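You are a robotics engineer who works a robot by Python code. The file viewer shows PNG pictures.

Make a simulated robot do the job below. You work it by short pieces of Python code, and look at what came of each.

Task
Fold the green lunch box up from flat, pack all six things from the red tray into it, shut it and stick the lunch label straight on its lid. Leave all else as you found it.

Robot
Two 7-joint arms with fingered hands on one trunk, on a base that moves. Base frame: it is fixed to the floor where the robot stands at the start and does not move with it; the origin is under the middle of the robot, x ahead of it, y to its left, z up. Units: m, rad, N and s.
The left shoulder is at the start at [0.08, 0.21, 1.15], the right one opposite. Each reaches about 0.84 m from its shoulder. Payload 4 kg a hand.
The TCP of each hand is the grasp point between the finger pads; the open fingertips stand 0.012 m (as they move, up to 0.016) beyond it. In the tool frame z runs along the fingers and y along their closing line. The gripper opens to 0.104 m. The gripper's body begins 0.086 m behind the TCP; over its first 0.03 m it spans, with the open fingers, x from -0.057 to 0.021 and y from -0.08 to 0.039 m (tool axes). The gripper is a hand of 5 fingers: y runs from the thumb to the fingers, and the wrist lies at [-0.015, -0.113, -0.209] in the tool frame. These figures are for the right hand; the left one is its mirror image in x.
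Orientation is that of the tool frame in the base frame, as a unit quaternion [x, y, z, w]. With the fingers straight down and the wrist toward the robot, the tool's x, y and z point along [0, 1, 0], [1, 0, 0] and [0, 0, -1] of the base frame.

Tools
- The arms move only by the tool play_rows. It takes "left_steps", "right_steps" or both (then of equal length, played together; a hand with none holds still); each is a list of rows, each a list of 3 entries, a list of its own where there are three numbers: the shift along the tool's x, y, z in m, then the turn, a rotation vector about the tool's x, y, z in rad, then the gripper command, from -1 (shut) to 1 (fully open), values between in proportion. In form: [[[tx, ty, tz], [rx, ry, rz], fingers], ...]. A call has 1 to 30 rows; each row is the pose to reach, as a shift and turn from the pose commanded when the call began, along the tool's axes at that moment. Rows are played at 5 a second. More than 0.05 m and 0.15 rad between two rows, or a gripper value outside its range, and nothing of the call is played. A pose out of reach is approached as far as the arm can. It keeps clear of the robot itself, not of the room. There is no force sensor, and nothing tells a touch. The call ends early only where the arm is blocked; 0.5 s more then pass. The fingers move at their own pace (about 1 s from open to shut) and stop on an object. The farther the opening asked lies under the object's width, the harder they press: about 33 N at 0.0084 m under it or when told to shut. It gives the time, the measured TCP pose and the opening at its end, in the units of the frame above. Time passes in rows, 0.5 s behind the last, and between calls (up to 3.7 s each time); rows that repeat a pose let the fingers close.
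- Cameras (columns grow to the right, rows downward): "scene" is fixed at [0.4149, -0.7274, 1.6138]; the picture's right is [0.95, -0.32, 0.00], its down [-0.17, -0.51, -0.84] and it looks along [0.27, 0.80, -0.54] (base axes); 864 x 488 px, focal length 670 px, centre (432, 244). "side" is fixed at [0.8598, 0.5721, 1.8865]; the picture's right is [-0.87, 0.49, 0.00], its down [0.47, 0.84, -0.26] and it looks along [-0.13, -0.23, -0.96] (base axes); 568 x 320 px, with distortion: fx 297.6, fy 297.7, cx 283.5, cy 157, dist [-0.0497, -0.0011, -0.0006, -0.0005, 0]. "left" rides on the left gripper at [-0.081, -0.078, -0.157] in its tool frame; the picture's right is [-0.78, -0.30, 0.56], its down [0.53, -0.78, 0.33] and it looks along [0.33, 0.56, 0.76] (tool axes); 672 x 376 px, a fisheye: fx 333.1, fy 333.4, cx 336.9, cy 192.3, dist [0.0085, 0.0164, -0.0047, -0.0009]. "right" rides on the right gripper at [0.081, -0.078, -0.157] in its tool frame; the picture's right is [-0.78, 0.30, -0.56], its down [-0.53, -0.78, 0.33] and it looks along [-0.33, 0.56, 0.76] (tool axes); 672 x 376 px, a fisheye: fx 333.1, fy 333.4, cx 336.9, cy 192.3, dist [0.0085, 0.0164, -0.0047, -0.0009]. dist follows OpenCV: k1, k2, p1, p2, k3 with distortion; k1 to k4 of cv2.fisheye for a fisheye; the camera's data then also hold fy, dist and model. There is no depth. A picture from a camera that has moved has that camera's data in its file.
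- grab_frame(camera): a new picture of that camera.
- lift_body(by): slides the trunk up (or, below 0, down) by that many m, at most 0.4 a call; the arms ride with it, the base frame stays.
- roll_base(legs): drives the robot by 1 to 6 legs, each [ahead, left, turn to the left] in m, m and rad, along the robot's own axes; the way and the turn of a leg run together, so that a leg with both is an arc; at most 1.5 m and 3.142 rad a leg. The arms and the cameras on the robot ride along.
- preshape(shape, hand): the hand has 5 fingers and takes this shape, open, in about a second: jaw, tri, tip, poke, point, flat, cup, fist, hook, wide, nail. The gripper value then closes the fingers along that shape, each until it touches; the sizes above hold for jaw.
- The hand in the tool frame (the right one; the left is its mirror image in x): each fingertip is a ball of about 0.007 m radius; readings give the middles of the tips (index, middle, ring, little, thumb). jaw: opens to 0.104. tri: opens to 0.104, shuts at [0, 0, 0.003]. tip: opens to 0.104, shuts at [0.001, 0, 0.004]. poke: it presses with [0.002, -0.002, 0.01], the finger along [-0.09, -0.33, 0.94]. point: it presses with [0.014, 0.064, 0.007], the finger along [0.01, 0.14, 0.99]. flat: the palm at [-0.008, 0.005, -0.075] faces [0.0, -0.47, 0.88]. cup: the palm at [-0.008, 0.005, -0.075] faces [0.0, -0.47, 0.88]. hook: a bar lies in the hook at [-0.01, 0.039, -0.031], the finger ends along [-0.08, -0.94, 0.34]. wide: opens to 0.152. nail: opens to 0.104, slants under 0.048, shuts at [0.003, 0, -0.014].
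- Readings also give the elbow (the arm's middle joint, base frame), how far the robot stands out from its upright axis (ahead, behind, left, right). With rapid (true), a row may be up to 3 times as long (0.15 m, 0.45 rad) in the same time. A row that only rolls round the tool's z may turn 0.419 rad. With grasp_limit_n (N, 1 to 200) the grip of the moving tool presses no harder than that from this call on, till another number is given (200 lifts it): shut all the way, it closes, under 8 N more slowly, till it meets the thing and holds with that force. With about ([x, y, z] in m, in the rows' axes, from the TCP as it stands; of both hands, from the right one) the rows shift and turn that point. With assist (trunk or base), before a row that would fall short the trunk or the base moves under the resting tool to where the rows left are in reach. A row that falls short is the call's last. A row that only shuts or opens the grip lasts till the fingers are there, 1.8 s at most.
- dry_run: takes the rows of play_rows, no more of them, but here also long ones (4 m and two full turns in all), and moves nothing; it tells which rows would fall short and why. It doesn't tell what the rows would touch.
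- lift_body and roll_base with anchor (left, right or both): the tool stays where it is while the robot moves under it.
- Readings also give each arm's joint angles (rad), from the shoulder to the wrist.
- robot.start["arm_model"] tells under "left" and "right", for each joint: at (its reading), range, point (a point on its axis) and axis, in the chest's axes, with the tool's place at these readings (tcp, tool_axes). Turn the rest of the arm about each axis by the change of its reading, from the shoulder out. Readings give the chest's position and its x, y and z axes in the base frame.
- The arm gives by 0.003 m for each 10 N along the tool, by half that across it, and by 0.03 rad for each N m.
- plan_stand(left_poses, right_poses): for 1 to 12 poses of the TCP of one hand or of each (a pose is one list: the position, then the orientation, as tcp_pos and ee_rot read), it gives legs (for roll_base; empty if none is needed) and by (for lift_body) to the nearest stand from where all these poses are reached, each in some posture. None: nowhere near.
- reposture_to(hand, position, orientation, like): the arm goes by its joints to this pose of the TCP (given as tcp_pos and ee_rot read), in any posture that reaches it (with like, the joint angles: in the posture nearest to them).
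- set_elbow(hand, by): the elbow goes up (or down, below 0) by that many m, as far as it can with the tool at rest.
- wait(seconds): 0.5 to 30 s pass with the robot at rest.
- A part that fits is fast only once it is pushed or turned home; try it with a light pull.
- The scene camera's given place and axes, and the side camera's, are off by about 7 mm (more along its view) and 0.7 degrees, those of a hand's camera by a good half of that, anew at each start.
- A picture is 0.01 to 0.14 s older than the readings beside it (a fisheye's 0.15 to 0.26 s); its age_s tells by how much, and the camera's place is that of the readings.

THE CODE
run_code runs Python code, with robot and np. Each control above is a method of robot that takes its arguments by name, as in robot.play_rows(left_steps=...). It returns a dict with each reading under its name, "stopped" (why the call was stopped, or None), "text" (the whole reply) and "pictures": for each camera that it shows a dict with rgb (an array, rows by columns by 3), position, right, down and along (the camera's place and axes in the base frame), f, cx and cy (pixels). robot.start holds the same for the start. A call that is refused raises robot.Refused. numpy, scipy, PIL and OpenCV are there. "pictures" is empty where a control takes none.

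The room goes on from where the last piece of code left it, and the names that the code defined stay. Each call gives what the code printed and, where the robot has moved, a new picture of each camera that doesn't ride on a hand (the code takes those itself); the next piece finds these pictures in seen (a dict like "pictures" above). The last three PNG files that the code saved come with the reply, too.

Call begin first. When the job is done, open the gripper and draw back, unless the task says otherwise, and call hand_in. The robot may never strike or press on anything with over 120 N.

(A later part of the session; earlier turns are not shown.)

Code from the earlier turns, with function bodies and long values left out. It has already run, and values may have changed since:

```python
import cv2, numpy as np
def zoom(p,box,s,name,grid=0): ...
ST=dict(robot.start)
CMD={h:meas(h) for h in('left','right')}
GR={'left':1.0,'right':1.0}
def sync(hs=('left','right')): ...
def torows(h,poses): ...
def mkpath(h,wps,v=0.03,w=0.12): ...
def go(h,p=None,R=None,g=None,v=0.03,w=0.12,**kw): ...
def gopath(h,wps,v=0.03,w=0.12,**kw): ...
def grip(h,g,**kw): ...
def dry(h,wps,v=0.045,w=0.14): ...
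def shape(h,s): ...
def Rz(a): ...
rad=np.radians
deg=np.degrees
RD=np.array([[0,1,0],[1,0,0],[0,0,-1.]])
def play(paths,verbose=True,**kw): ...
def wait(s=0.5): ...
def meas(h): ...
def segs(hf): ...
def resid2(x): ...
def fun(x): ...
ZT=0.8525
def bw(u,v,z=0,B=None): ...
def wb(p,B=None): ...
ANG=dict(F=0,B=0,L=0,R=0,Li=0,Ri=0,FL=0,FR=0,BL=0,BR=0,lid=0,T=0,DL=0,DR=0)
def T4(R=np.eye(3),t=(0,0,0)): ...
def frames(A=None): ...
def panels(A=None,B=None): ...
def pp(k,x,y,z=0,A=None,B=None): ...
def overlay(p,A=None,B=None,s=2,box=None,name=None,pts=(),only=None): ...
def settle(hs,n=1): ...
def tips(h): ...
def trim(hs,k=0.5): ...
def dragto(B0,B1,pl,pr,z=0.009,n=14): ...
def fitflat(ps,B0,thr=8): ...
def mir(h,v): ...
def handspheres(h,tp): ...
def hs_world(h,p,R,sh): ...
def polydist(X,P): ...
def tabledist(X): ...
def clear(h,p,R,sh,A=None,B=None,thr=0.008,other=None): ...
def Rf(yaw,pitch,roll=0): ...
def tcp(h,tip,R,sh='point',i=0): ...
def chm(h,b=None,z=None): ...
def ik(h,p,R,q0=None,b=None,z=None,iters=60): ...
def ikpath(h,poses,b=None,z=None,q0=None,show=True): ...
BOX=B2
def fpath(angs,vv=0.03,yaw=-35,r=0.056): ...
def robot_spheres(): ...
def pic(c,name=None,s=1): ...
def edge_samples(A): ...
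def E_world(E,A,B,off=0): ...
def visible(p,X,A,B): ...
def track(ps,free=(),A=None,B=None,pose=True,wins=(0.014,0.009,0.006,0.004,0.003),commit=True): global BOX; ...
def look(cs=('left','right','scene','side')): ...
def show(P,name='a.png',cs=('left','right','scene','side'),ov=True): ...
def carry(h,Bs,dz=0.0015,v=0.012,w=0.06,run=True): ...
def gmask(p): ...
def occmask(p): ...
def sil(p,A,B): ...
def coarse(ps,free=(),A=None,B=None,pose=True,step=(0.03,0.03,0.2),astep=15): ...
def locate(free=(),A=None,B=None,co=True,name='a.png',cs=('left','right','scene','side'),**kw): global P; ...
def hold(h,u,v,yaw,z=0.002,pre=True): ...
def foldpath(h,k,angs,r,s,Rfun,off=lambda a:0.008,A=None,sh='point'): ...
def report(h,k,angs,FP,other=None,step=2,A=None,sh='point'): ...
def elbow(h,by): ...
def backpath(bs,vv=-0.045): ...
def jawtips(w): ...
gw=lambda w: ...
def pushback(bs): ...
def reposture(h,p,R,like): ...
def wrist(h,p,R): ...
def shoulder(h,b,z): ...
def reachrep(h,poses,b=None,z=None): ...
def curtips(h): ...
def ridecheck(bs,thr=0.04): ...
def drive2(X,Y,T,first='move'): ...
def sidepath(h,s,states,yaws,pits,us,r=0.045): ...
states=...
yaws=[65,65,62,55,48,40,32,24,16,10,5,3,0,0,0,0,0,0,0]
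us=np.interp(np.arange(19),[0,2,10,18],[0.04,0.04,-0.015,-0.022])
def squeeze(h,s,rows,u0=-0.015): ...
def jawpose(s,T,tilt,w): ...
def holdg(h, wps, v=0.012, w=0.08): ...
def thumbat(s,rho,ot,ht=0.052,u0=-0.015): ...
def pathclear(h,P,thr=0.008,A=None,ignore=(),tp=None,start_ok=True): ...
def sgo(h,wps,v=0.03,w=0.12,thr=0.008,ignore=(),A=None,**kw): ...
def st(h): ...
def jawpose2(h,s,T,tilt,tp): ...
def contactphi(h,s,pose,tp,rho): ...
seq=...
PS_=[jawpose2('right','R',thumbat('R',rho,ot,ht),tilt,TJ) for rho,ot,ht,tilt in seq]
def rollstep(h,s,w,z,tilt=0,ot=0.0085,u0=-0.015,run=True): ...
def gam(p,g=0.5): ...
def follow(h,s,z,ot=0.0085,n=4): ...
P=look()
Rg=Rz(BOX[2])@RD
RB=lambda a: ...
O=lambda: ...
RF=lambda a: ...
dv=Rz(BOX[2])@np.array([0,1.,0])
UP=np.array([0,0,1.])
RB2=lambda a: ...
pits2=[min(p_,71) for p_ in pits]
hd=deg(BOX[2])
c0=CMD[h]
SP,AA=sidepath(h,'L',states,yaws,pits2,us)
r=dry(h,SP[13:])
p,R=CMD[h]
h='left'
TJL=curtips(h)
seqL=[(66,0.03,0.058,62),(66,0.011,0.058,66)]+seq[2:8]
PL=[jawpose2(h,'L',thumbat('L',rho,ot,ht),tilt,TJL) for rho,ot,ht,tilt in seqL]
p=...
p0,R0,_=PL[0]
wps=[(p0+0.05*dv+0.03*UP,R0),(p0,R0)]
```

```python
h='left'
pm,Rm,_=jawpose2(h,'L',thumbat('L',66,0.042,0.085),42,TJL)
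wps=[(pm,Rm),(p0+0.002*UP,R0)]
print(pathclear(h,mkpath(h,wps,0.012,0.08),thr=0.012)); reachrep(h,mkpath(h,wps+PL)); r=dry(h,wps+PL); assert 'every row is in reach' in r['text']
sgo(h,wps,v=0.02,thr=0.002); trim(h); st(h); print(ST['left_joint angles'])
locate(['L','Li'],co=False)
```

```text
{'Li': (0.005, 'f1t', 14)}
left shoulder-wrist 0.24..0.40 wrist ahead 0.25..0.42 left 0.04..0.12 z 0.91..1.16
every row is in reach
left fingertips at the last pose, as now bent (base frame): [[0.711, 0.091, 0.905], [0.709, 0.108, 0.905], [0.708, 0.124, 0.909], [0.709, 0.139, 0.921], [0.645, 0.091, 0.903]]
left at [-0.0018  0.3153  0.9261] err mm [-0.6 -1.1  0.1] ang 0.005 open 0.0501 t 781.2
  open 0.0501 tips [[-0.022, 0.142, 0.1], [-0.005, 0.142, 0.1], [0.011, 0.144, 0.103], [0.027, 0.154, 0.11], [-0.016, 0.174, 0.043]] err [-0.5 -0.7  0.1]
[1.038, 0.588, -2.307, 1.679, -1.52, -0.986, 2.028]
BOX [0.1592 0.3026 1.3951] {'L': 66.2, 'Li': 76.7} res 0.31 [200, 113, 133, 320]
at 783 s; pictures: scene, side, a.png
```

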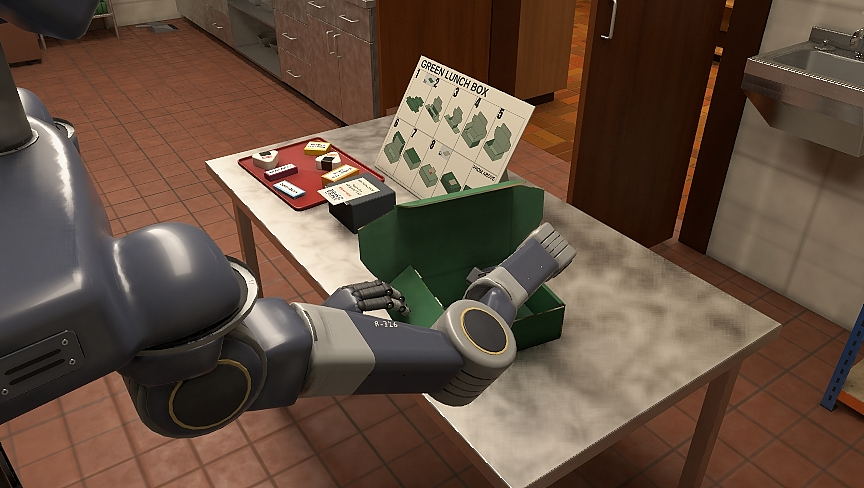

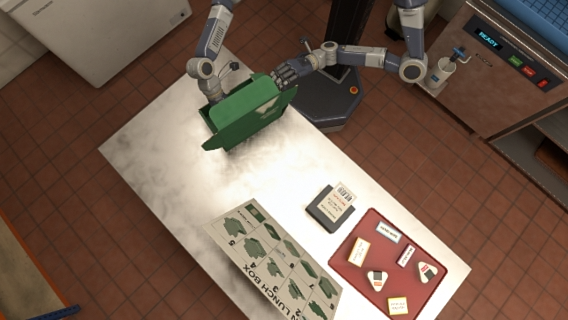

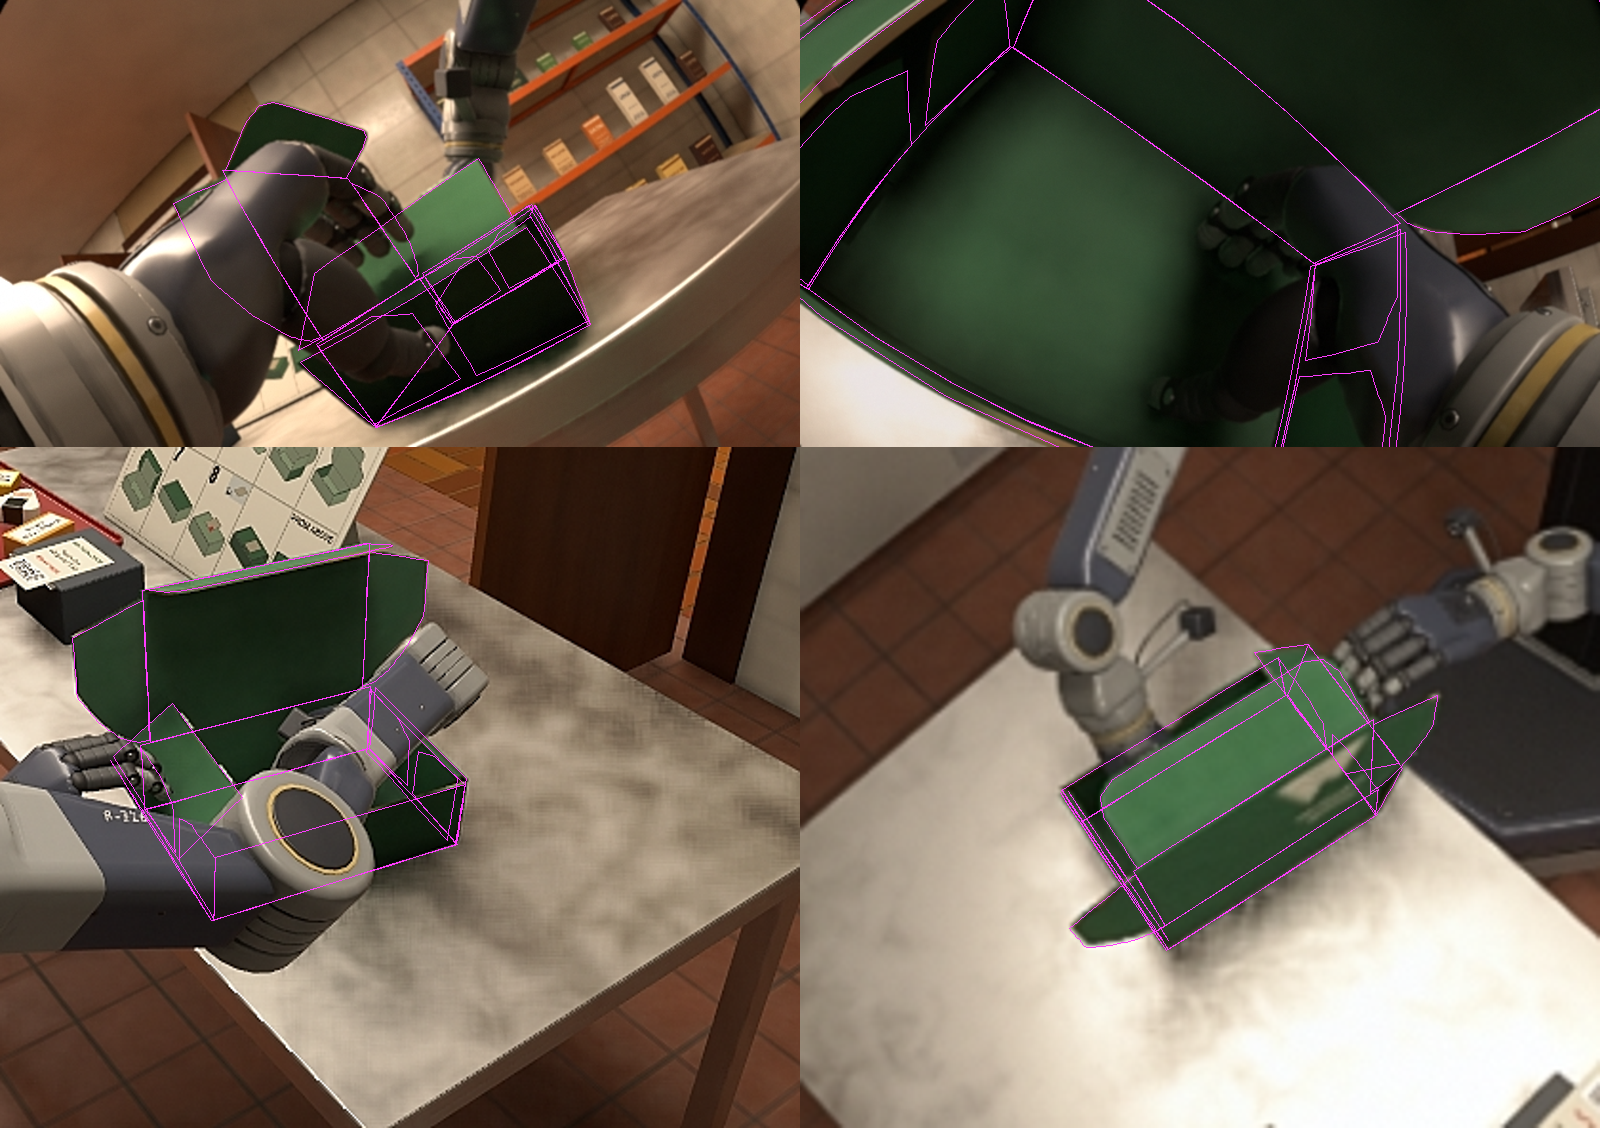

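```python
h='left'
PL=[jawpose2(h,'L',thumbat('L',rho,ot,ht),tilt,TJL) for rho,ot,ht,tilt in seqL]
gopath(h,PL[1:4],v=0.009,w=0.05); st(h); print(ST['left_joint angles'])
locate(['L','Li'],A={'L':89,'Li':78},co=False,name=None)
if ST['left_joint angles'][1]<0.8: elbow(h,0.08); sync([h])
PL=[jawpose2(h,'L',thumbat('L',rho,ot,ht),tilt,TJL) for rho,ot,ht,tilt in seqL]
r=dry(h,PL[4:]); assert 'every row is in reach' in r['text']
gopath(h,PL[4:],v=0.008,w=0.05); st(h); print(ST['left_joint angles'])
locate(['L','Li','F','B'],A={'L':89,'Li':120},co=False)
```

```text
left at [0.0489 0.307  0.935 ] err mm [-1.7 -0.1  0.2] ang 0.008 open 0.0508 t 785.2
  open 0.0508 tips [[-0.021, 0.083, 0.101], [-0.004, 0.084, 0.102], [0.011, 0.084, 0.105], [0.027, 0.091, 0.114], [-0.014, 0.133, 0.057]] err [-1.7 -0.1  0.2]
[0.777, 0.581, -1.817, 1.782, -0.693, -0.813, 1.319]
BOX [0.1594 0.3022 1.3958] {'L': 88.7, 'Li': 77.0} res 0.39 [261, 76, 120, 305]
left elbow [-0.2505  0.6447  1.0572] [0.607, 0.929, -1.991, 1.784, -0.618, -1.038, 1.684]
every row is in reach
left fingertips at the last pose, as now bent (base frame): [[0.714, 0.092, 0.905], [0.712, 0.109, 0.905], [0.711, 0.125, 0.909], [0.711, 0.14, 0.921], [0.649, 0.091, 0.904]]
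left at [0.0612 0.3051 0.911 ] err mm [0.5 0.3 2.8] ang 0.005 open 0.0505 t 790.3
  open 0.0505 tips [[-0.02, 0.065, 0.056], [-0.004, 0.065, 0.057], [0.012, 0.064, 0.06], [0.028, 0.063, 0.072], [-0.014, 0.131, 0.054]] err [0.5 0.3 2.8]
[0.325, 1.269, -1.696, 1.55, 0.658, -1.086, 1.124]
BOX [0.1598 0.3029 1.3939] {'L': 87.9, 'Li': 118.7, 'F': 86.8, 'B': 86.4} res 0.43 [227, 71, 99, 298]
at 791 s; pictures: scene, side, a.png
```

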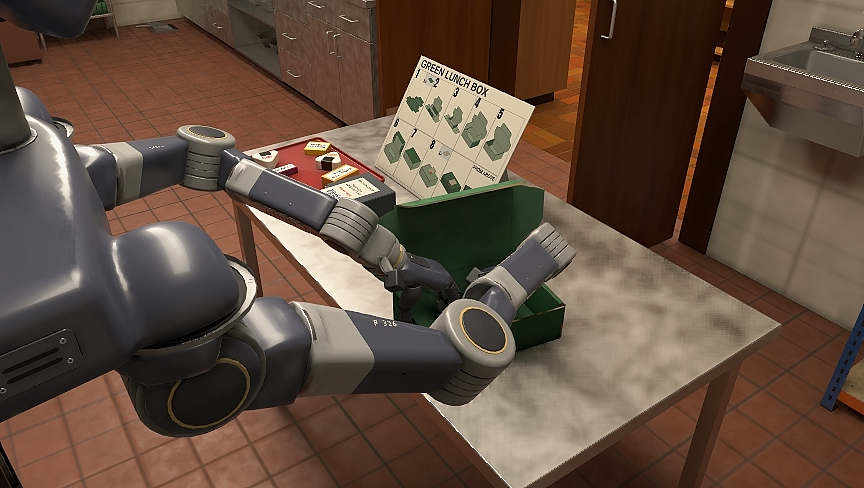

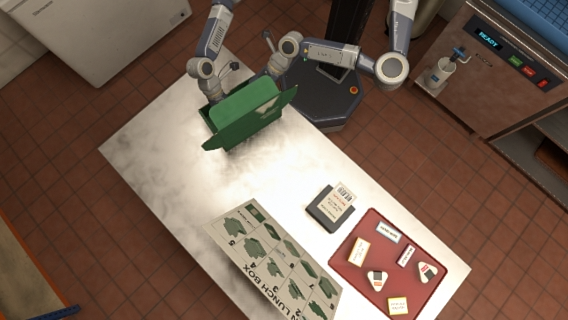

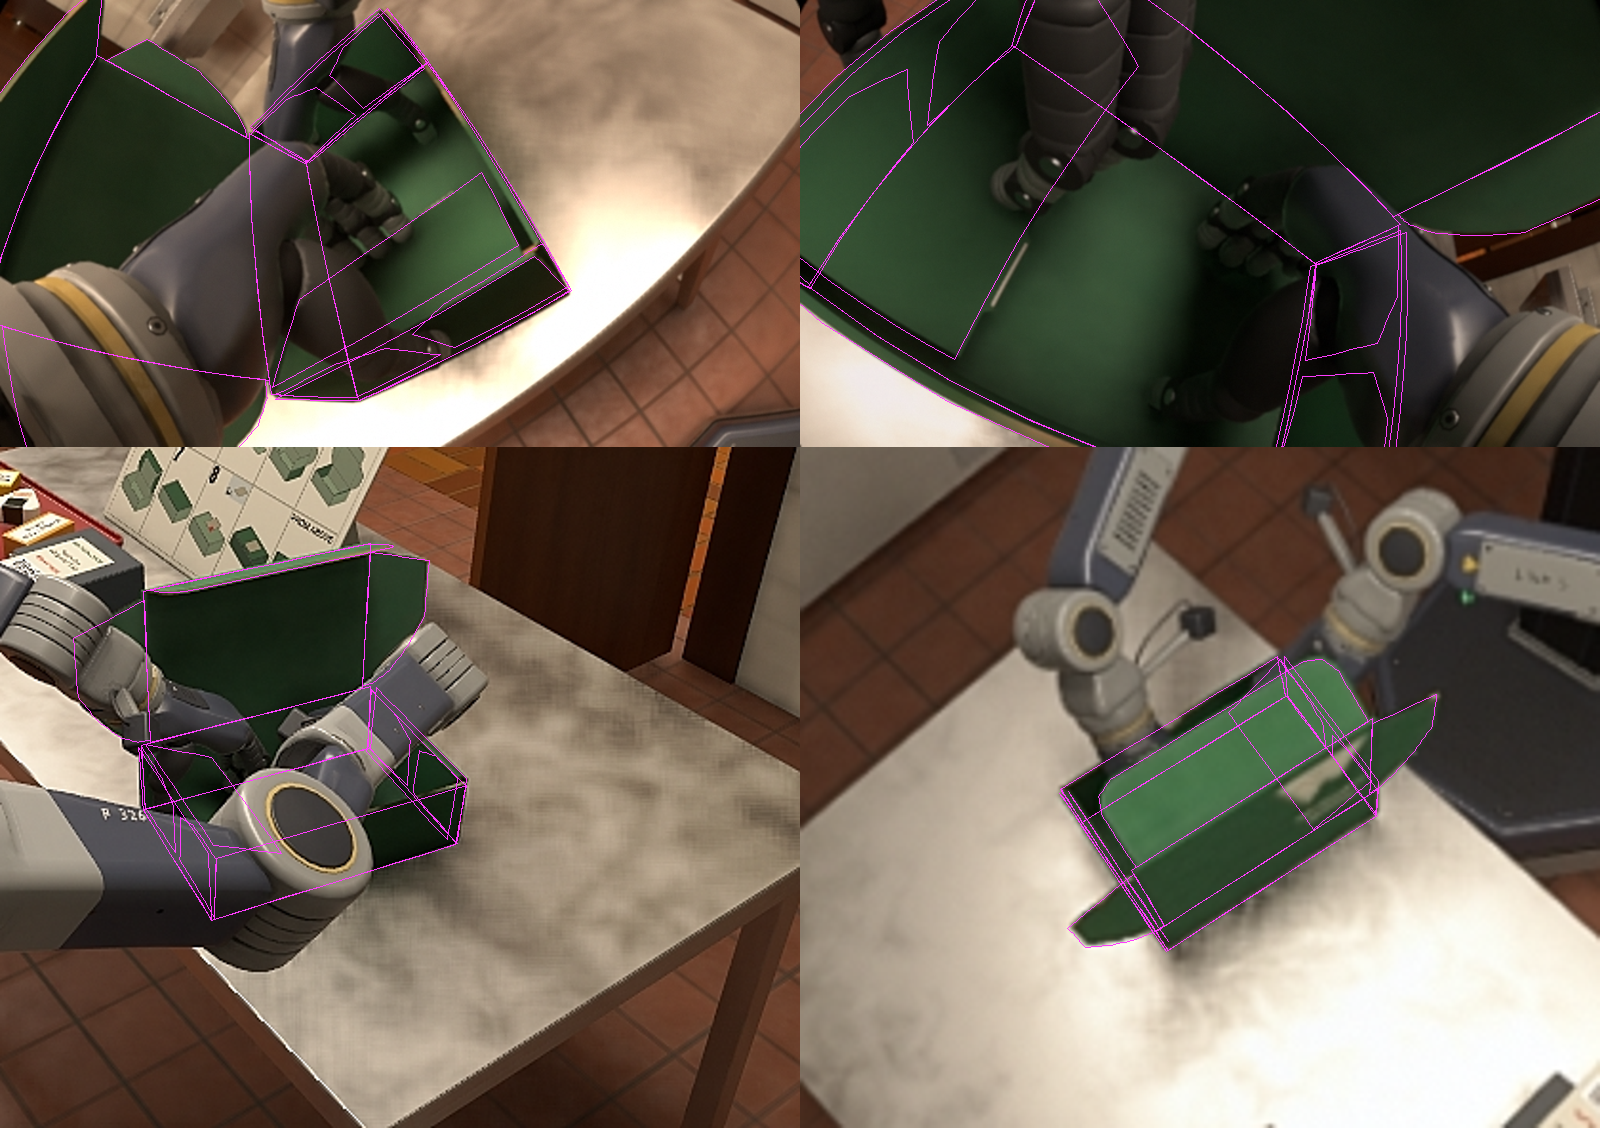

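```python
rollstep('left','L',0.042,0.048,ot=0.008)
rollstep('left','L',0.034,0.042,ot=0.008)
rollstep('left','L',0.027,0.037,ot=0.008)
locate(['L','Li'],A={'Li':152},co=False,name=None)
h='left'; tp=jawtips(0.027); p,R,_=jawpose2(h,'L',thumbat('L',90,0.0095,0.017),0,tp); print(wb(p),clear(h,p,R,tp,other=O()))
go(h,p,R,v=0.005); wait(0.5); st(h)
locate(['L','Li','F','B'],A={'Li':162},co=False)
zoom(gam(P['right'],0.45),(0,20,200,300),3.5,'c.png',grid=10);
```

```text
0.042 0.048 [-0.015   0.101   0.0535] (136, 0.051, 'f1t') FL:tht 2 | L:tht -2 | Li:f0t -7
  open 0.0345 tips [[-0.0234, 0.0746, 0.0517], [-0.007, 0.0734, 0.0517], [0.0099, 0.0775, 0.0556], [0.0259, 0.0757, 0.0671], [-0.0172, 0.1247, 0.053]] err [ 1.1 -2.6  1.9]
0.034 0.042 [-0.015   0.105   0.0473] (146, 0.049, 'f1t') FL:tht 2 | L:tht -2 | Li:f2t -8
  open 0.0338 tips [[-0.0195, 0.08, 0.0442], [-0.0027, 0.0792, 0.0433], [0.0135, 0.0812, 0.048], [0.0291, 0.0806, 0.0595], [-0.0136, 0.1242, 0.0459]] err [1.9 0.6 0.1]
0.027 0.037 [-0.015   0.1085  0.042 ] (156, 0.047, 'f1t') FL:tht 2 | L:tht -1 | Li:f0m -8
  open 0.0257 tips [[-0.0207, 0.0875, 0.0395], [-0.0037, 0.0869, 0.0391], [0.0125, 0.0884, 0.0424], [0.0279, 0.0888, 0.0544], [-0.0148, 0.1246, 0.0403]] err [ 0.8  0.1 -0. ]
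BOX [0.1674 0.3006 1.3921] {'L': 87.8, 'Li': 154.1} res 0.42 [197, 75, 103, 304]
[-0.015  0.11   0.022] base:f1t 8 | FL:tht 4 | L:tht 1 | Li:f2t -8
left at [0.0554 0.3066 0.8757] err mm [-1.   1.2  1.2] ang 0.006 open 0.0291 t 800.5
  open 0.0267 tips [[-0.022, 0.09, 0.018], [-0.004, 0.089, 0.019], [0.011, 0.091, 0.023], [0.027, 0.091, 0.035], [-0.016, 0.132, 0.019]] err [-0.4 -0.4  0.3]
BOX [0.1683 0.2999 1.3963] {'L': 87.8, 'Li': 159.3, 'F': 87.3, 'B': 86.3} res 0.36 [161, 70, 104, 306]
at 802 s; pictures: scene, side, a.png, c.png
```

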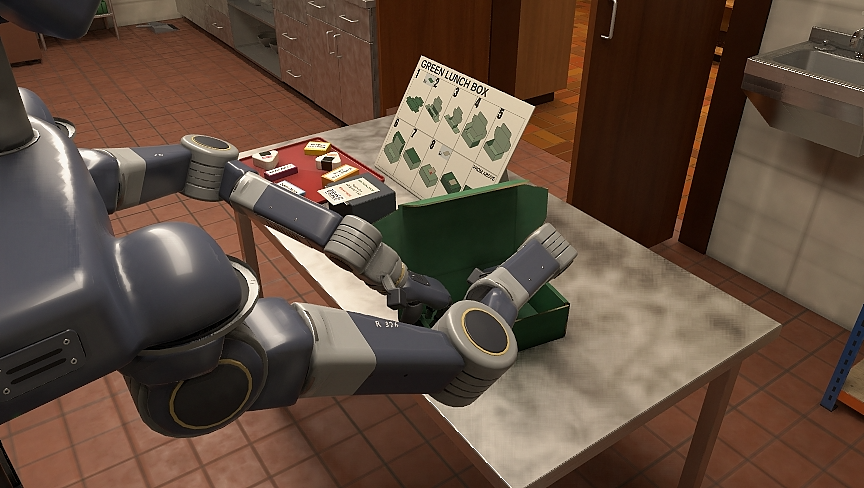

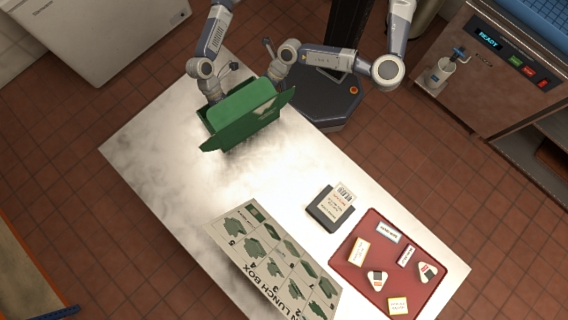

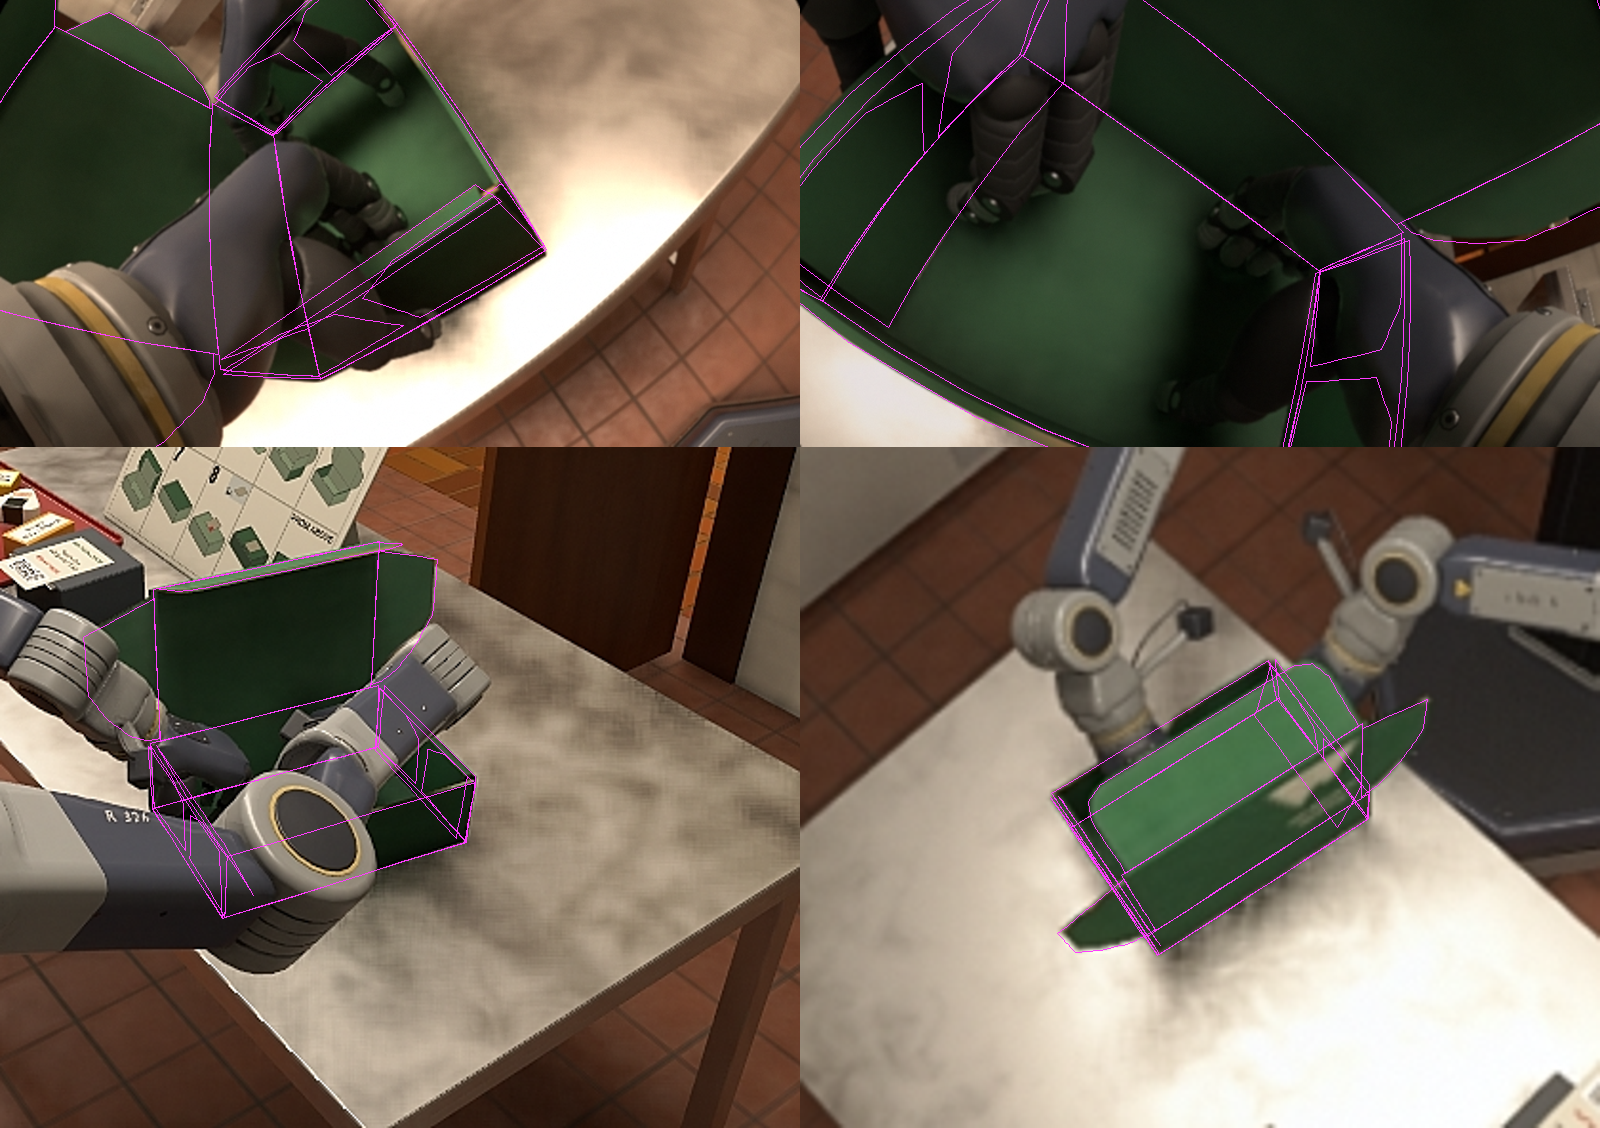

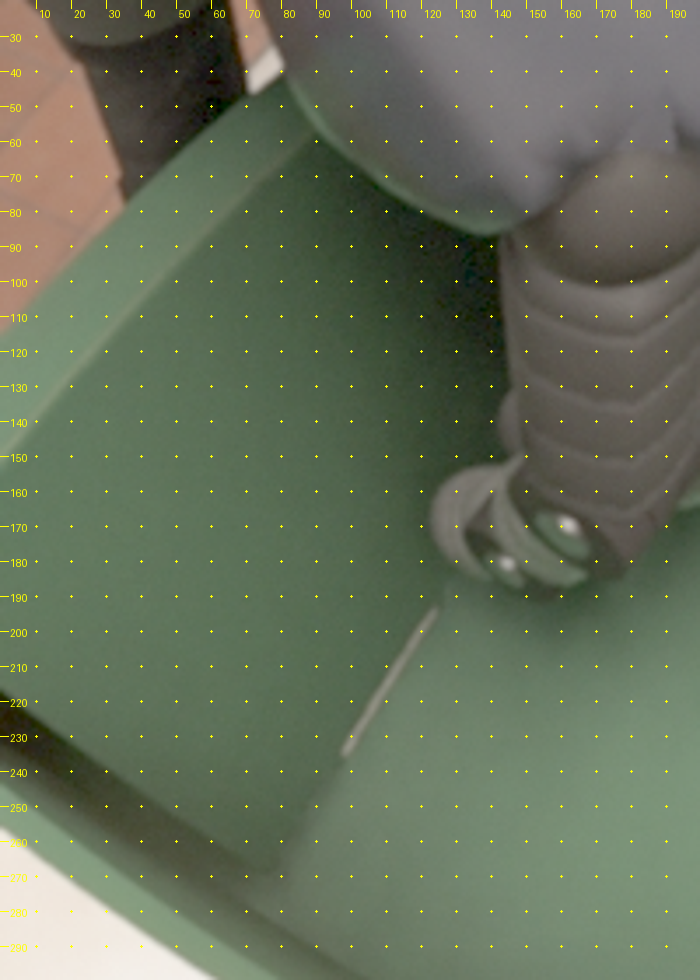

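```python
h='left'
tp=jawtips(0.016); p,R,_=jawpose2(h,'L',thumbat('L',90,0.0085,0.018),0,tp)
go(h,p,R,g=-1,v=0.002,verbose=False,grasp_limit_n=200); wait(1.0); st(h)
follow('left','L',0.018,n=3)
p1=pic('right'); zoom(gam(p1,0.45),(0,20,200,300),3,'b.png',grid=10)
grip(h,gw(0.04)); wait(0.8)
locate(['L','F','B'],A={'Li':180,'L':89.5},co=False)
zoom(gam(P['right'],0.45),(0,20,200,300),3,'c.png',grid=10);
```

```text
open 0.0168 tips [[-0.023, 0.106, 0.018], [-0.006, 0.104, 0.018], [0.01, 0.105, 0.022], [0.025, 0.1, 0.032], [-0.018, 0.128, 0.019]] err [-3.5 -1.5 -2.1]
0.0138 0.0123 [[-0.0203, 0.1054, 0.0191], [-0.0059, 0.1052, 0.0192], [0.0112, 0.1049, 0.0214], [0.0246, 0.1046, 0.0319], [-0.0182, 0.1233, 0.0202]] err [-1.8  0.8 -1.7]
0.0093 0.0115 [[-0.0203, 0.1059, 0.0192], [-0.0059, 0.1056, 0.0192], [0.0112, 0.1053, 0.0214], [0.0246, 0.1051, 0.0319], [-0.018, 0.1233, 0.0203]] err [-1.7 -1.  -1.4]
0.009 0.0114 [[-0.0237, 0.106, 0.0178], [-0.0051, 0.1057, 0.0191], [0.0116, 0.1058, 0.0212], [0.0253, 0.1053, 0.0319], [-0.0173, 0.1233, 0.0202]] err [-1.  -1.1 -1.5]
left at [0.0508 0.303  0.8753] err mm [ 1.3 -2.7  0.9] ang 0.006 open 0.0402 t 808.3
BOX [0.1744 0.2978 1.4156] {'L': 87.8, 'F': 89.0, 'B': 86.1} res 0.43 [156, 76, 108, 308]
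at 810 s; pictures: scene, side, b.png, a.png, c.png
```

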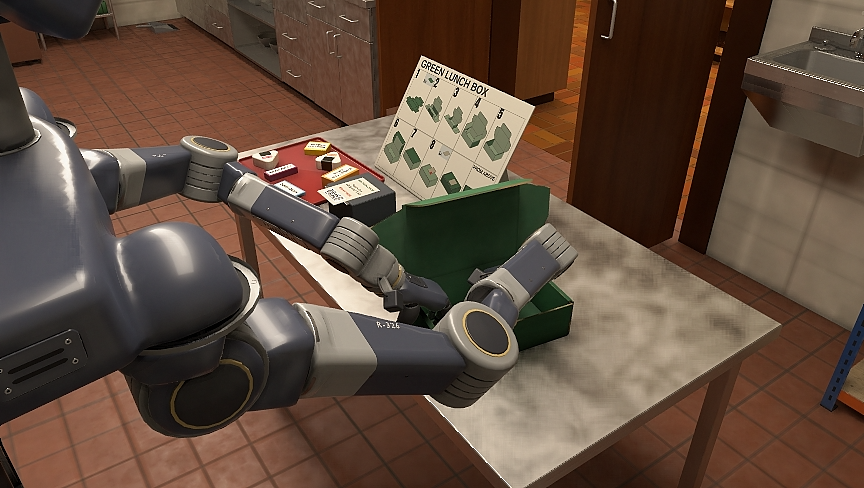

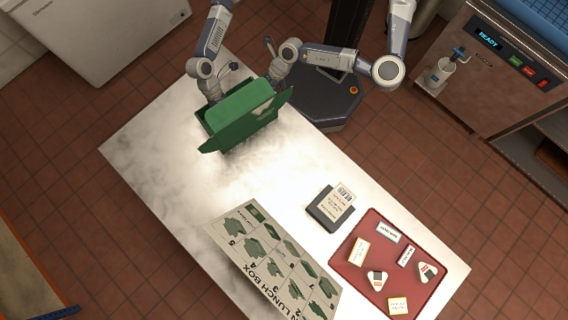

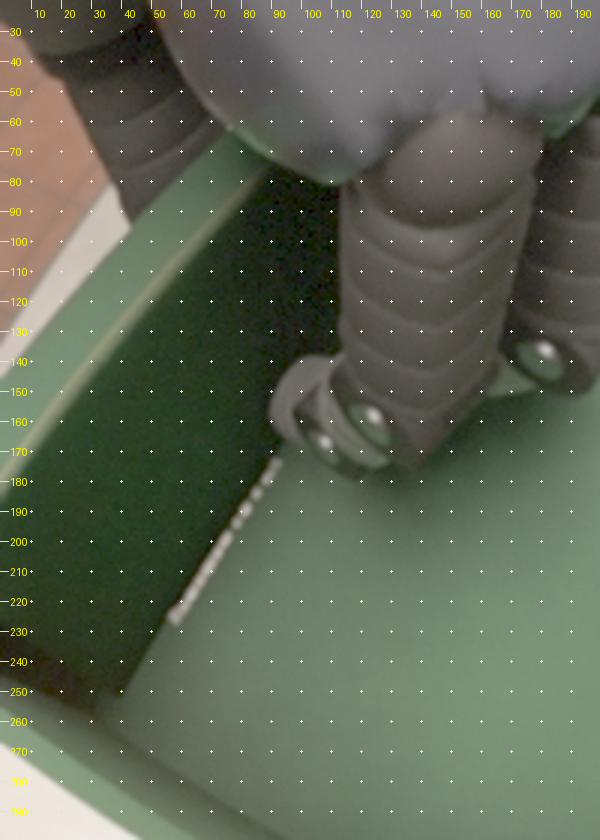

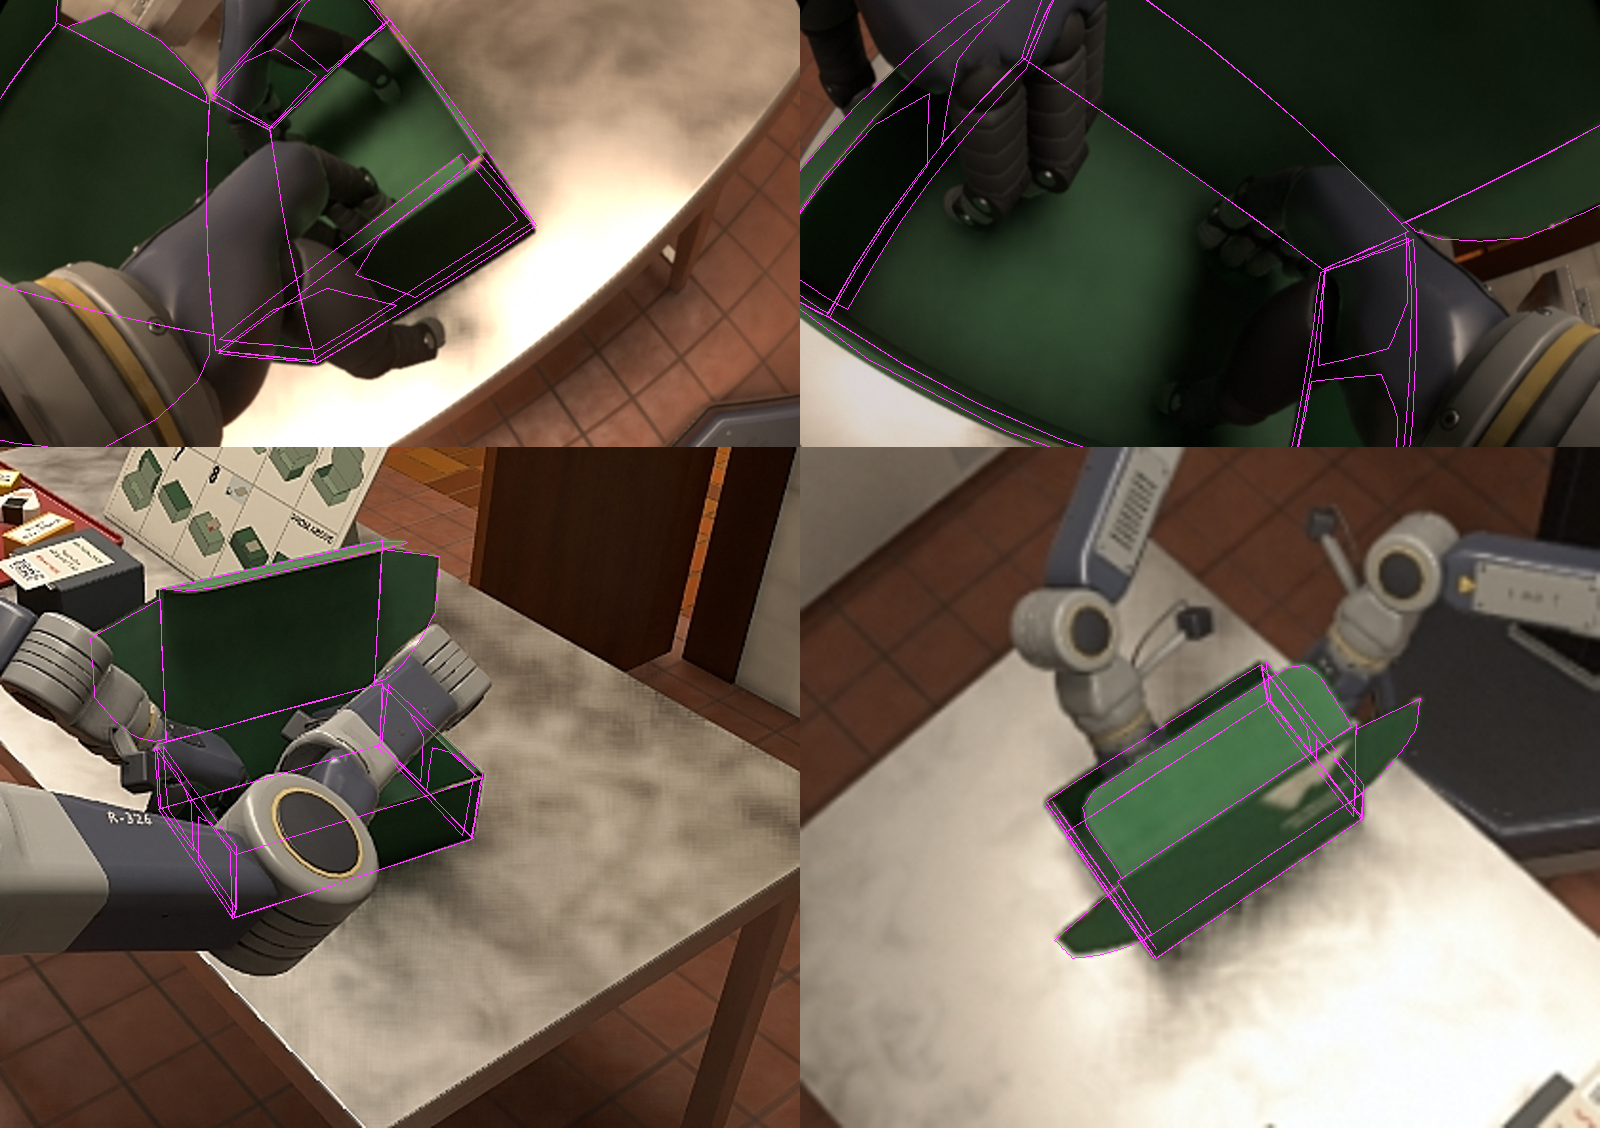

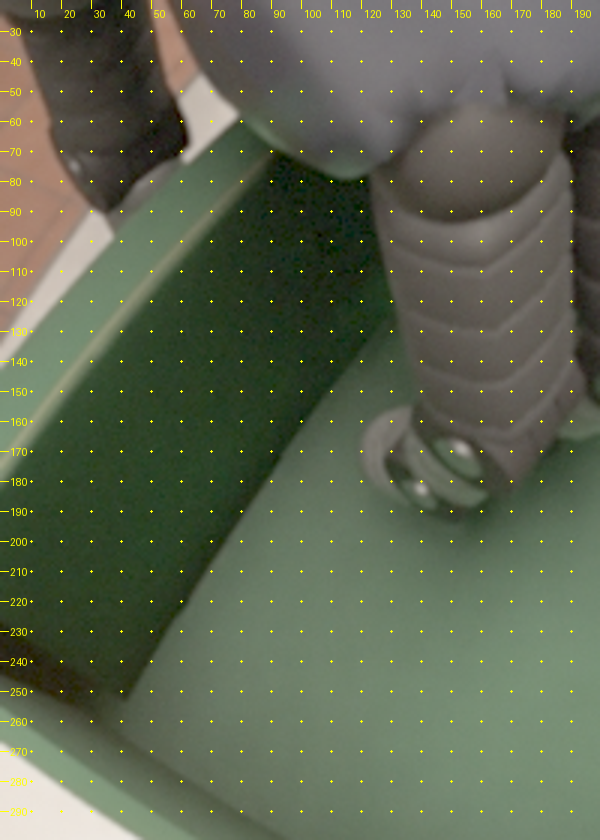

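```python
ANG.update(L=89.5,Li=180,FL=90,BL=90,R=89.5,Ri=180)
h='left'; p,R=CMD[h]; du=Rz(BOX[2])@np.array([1.,0,0]); dv=Rz(BOX[2])@np.array([0,1.,0]); l=wb(p); print(l)
sgo(h,[(bw(l[0],0.119,0.024),R),(bw(l[0],0.119,0.105),R),(bw(l[0]-0.005,0.20,0.135),R)],v=0.02,thr=0.005)
p,R=CMD[h]; wps=[(np.array([-0.07,0.47,ZT+0.14]),Rz(rad(-15))@RD),(np.array([-0.03,0.62,ZT+0.19]),Rz(rad(-20))@RD)]
reachrep(h,mkpath(h,wps)); print(pathclear(h,mkpath(h,wps,0.012,0.08),thr=0.02)); r=dry(h,wps); assert 'every row is in reach' in r['text']
sgo(h,wps,v=0.03,thr=0.012); print(ST['left_joint angles'])
h='right'; l=wb(CMD[h][0]); print(l); R=CMD[h][1]
go(h,bw(l[0],l[1],0.03),v=0.012)
Rg=Rz(BOX[2])@RD
wps=[(bw(l[0]-0.003,l[1],0.095),R,GR[h]),(bw(-0.081,0.04,0.10),Rg,gw(0.036)),(bw(-0.081,0.04,0.05),Rg,gw(0.036))]
reachrep(h,mkpath(h,wps)); r=dry(h,wps); assert 'every row is in reach' in r['text']
sgo(h,wps,v=0.025,thr=0.005); trim(h); st(h)
locate(['F','B','lid','L','R'],co=False)
```

```text
[-0.0115  0.1246  0.0219]
left at [-0.0235  0.3133  0.9883] err mm [2.3 1.  0.8] ang 0.005 open 0.0405 t 812.3
left shoulder-wrist 0.25..0.36 wrist ahead 0.33..0.40 left 0.08..0.38 z 1.20..1.25
{'DL': (-0.004, 'f3p', 6)}
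every row is in reach
left fingertips at the last pose, as now bent (base frame): [[0.534, 0.365, 1.038], [0.535, 0.382, 1.038], [0.537, 0.399, 1.043], [0.54, 0.412, 1.055], [0.48, 0.375, 1.039]]
Traceback (most recent call last):
  File "code121", line 6, in <module>
    sgo(h,wps,v=0.03,thr=0.012); print(ST['left_joint angles'])
    ~~~^^^^^^^^^^^^^^^^^^^^^^^^
  File "code70", line 18, in sgo
    if bad: raise RuntimeError('not clear: %s'%bad)
            ^^^^^^^^^^^^^^^^^^^^^^^^^^^^^^^^^^^^^^^
RuntimeError: not clear: {'DL': (-0.004, 'f3p', 6)}
at 812 s; pictures: scene, side
```

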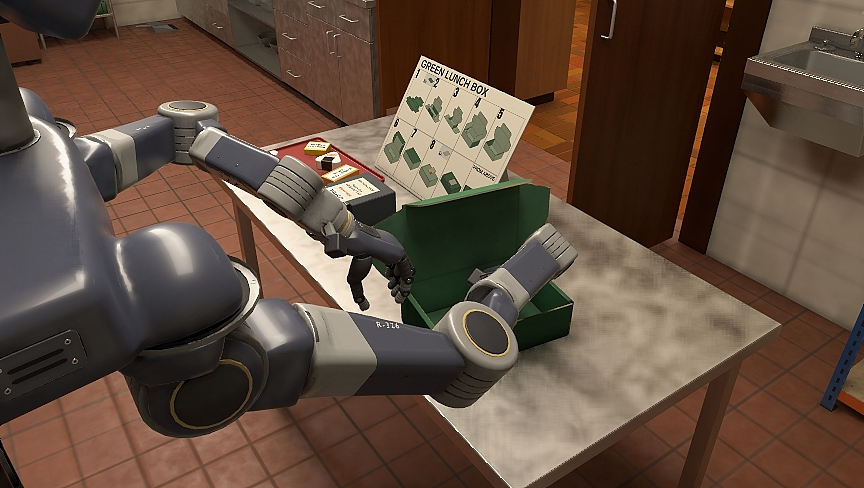

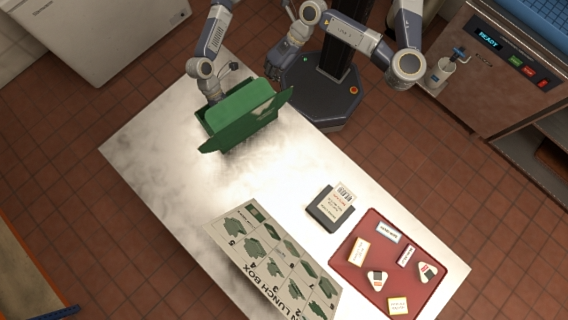

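```python
h='left'; p,R=CMD[h]
wps=[(bw(0.0,0.25,0.10),R),(bw(0.17,0.25,0.10),Rz(rad(-15))@RD),(np.array([-0.05,0.60,ZT+0.17]),Rz(rad(-20))@RD)]
reachrep(h,mkpath(h,wps)); r=dry(h,wps); assert 'every row is in reach' in r['text']
sgo(h,wps,v=0.03,thr=0.012); print(ST['left_joint angles'])
h='right'; l=wb(CMD[h][0]); print(l); R=CMD[h][1]
go(h,bw(l[0],l[1],0.03),v=0.012)
Rg=Rz(BOX[2])@RD
wps=[(bw(l[0]-0.003,l[1],0.095),R,GR[h]),(bw(-0.081,0.04,0.10),Rg,gw(0.036)),(bw(-0.081,0.04,0.05),Rg,gw(0.036))]
reachrep(h,mkpath(h,wps)); r=dry(h,wps); assert 'every row is in reach' in r['text']
sgo(h,wps,v=0.025,thr=0.005); trim(h); st(h)
locate(['F','B','lid','L','R'],co=False)
```

```text
left shoulder-wrist 0.26..0.33 wrist ahead 0.30..0.37 left 0.06..0.36 z 1.16..1.23
every row is in reach
left fingertips at the last pose, as now bent (base frame): [[0.521, 0.34, 1.018], [0.522, 0.357, 1.018], [0.523, 0.374, 1.022], [0.526, 0.388, 1.035], [0.466, 0.35, 1.019]]
left at [-0.0459  0.5994  1.0241] err mm [ 4.1 -0.6  1.6] ang 0.004 open 0.0405 t 815.8
[1.382, 1.653, -1.628, 1.861, 1.658, -0.843, -0.044]
[-0.0032 -0.0172 -0.001 ]
right at [0.1896 0.2912 0.8848] err mm [-1.3 -0.8  2.3] ang 0.002 open 0.0714 t 817.0
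right shoulder-wrist 0.48..0.57 wrist ahead 0.56..0.63 left -0.22..-0.16 z 1.11..1.16
every row is in reach
right fingertips at the last pose, as now bent (base frame): [[0.75, 0.076, 0.899], [0.767, 0.078, 0.899], [0.784, 0.081, 0.903], [0.798, 0.084, 0.916], [0.767, -0.009, 0.9]]
right at [0.1237 0.2254 0.9029] err mm [1.3 1.5 0.4] ang 0.005 open 0.0362 t 819.9
  open 0.0362 tips [[-0.055, 0.045, 0.046], [-0.055, 0.027, 0.047], [-0.054, 0.01, 0.052], [-0.052, -0.003, 0.063], [-0.106, 0.039, 0.047]] err [1.4 0.9 0.8]
BOX [0.1724 0.2985 1.4123] {'F': 87.3, 'B': 85.9, 'lid': 1.9, 'L': 88.2, 'R': 85.5} res 0.4 [119, 243, 198, 284]
at 821 s; pictures: scene, side, a.png
```

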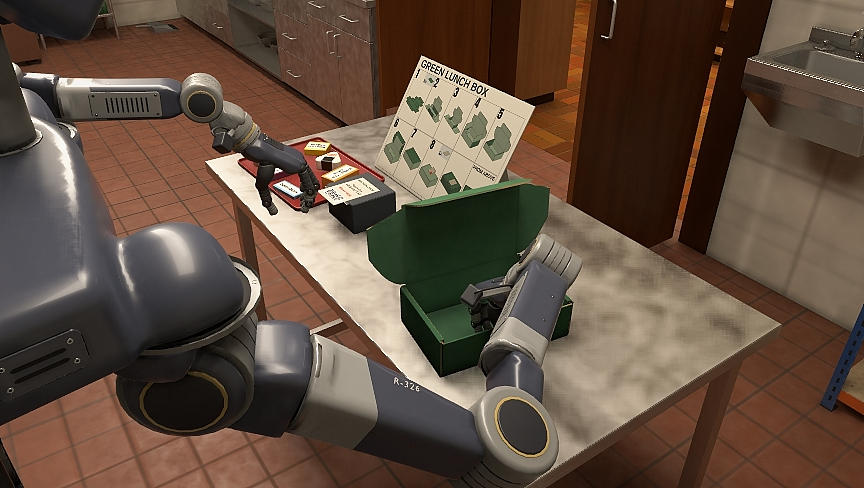

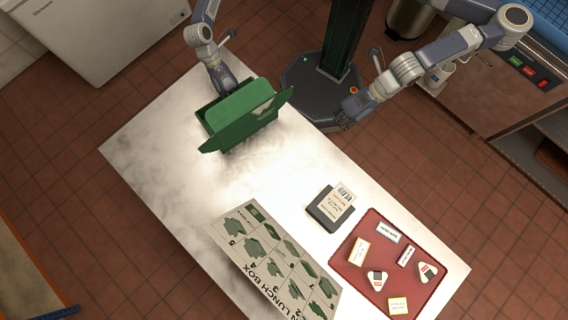

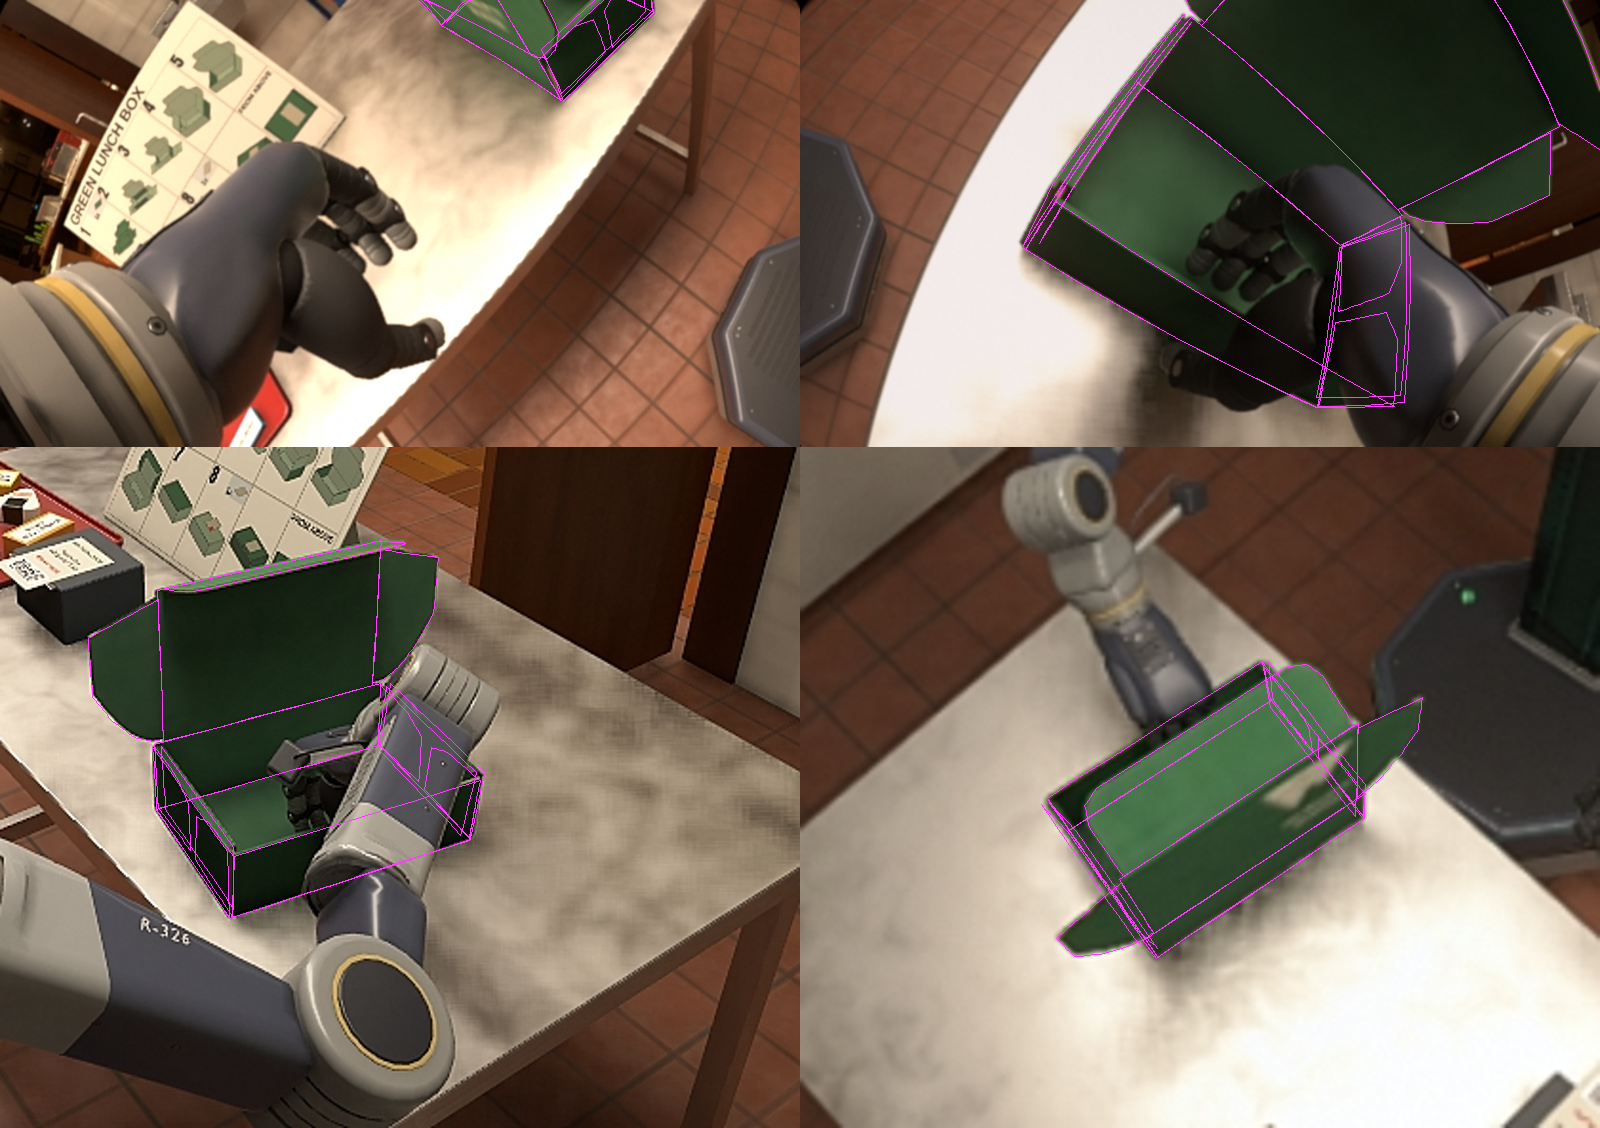

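```python
h='right'; ANG.update(L=89,R=89)
grip(h,-1,grasp_limit_n=20); wait(0.5)
Bs=[(0.16,0.30,rad(40)),(0.16,0.30,rad(0))]
Pc=carry(h,Bs,run=False); reachrep(h,Pc)
r=robot.dry_run(right_steps=torows(h,[Pc[int(i)] for i in np.linspace(0,len(Pc)-1,28)])); print(r['text'][:300])
assert 'every row is in reach' in r['text']
play({h:Pc}); st(h)
locate([],B=list(Bs[-1])); print(deg(BOX[2]),ST['right_joint angles'])
```

```text
right at [0.1224 0.2239 0.902 ] err mm [ 0.1 -0.  -0.5] ang 0.006 open 0.0002 t 824.1
right shoulder-wrist 0.40..0.48 wrist ahead 0.43..0.55 left -0.21..0.01 z 1.11..1.11
every row is in reach
right fingertips at the last pose, as now bent (base frame): [[0.688, 0.139, 0.9], [0.693, 0.121, 0.902], [0.696, 0.105, 0.904], [0.699, 0.09, 0.917], [0.678, 0.13, 0.901]]
right at [0.0766 0.3378 0.9051] err mm [-1.9  0.2  1.1] ang 0.006 open 0.0002 t 829.9
  open 0.0002 tips [[0.031, 0.099, 0.048], [0.014, 0.096, 0.05], [-0.003, 0.094, 0.052], [-0.018, 0.093, 0.064], [0.023, 0.109, 0.05]] err [-1.9  0.2  1.1]
coarse [ 0.155  0.298 -0.054]
BOX [ 0.1558  0.2985 -0.0478] {} res 0.45 [157, 243, 259, 316]
-2.737253272750678 [0.145, 0.986, -1.299, 1.407, 0.323, -1.508, 1.267]
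at 830 s; pictures: scene, side, a.png
```

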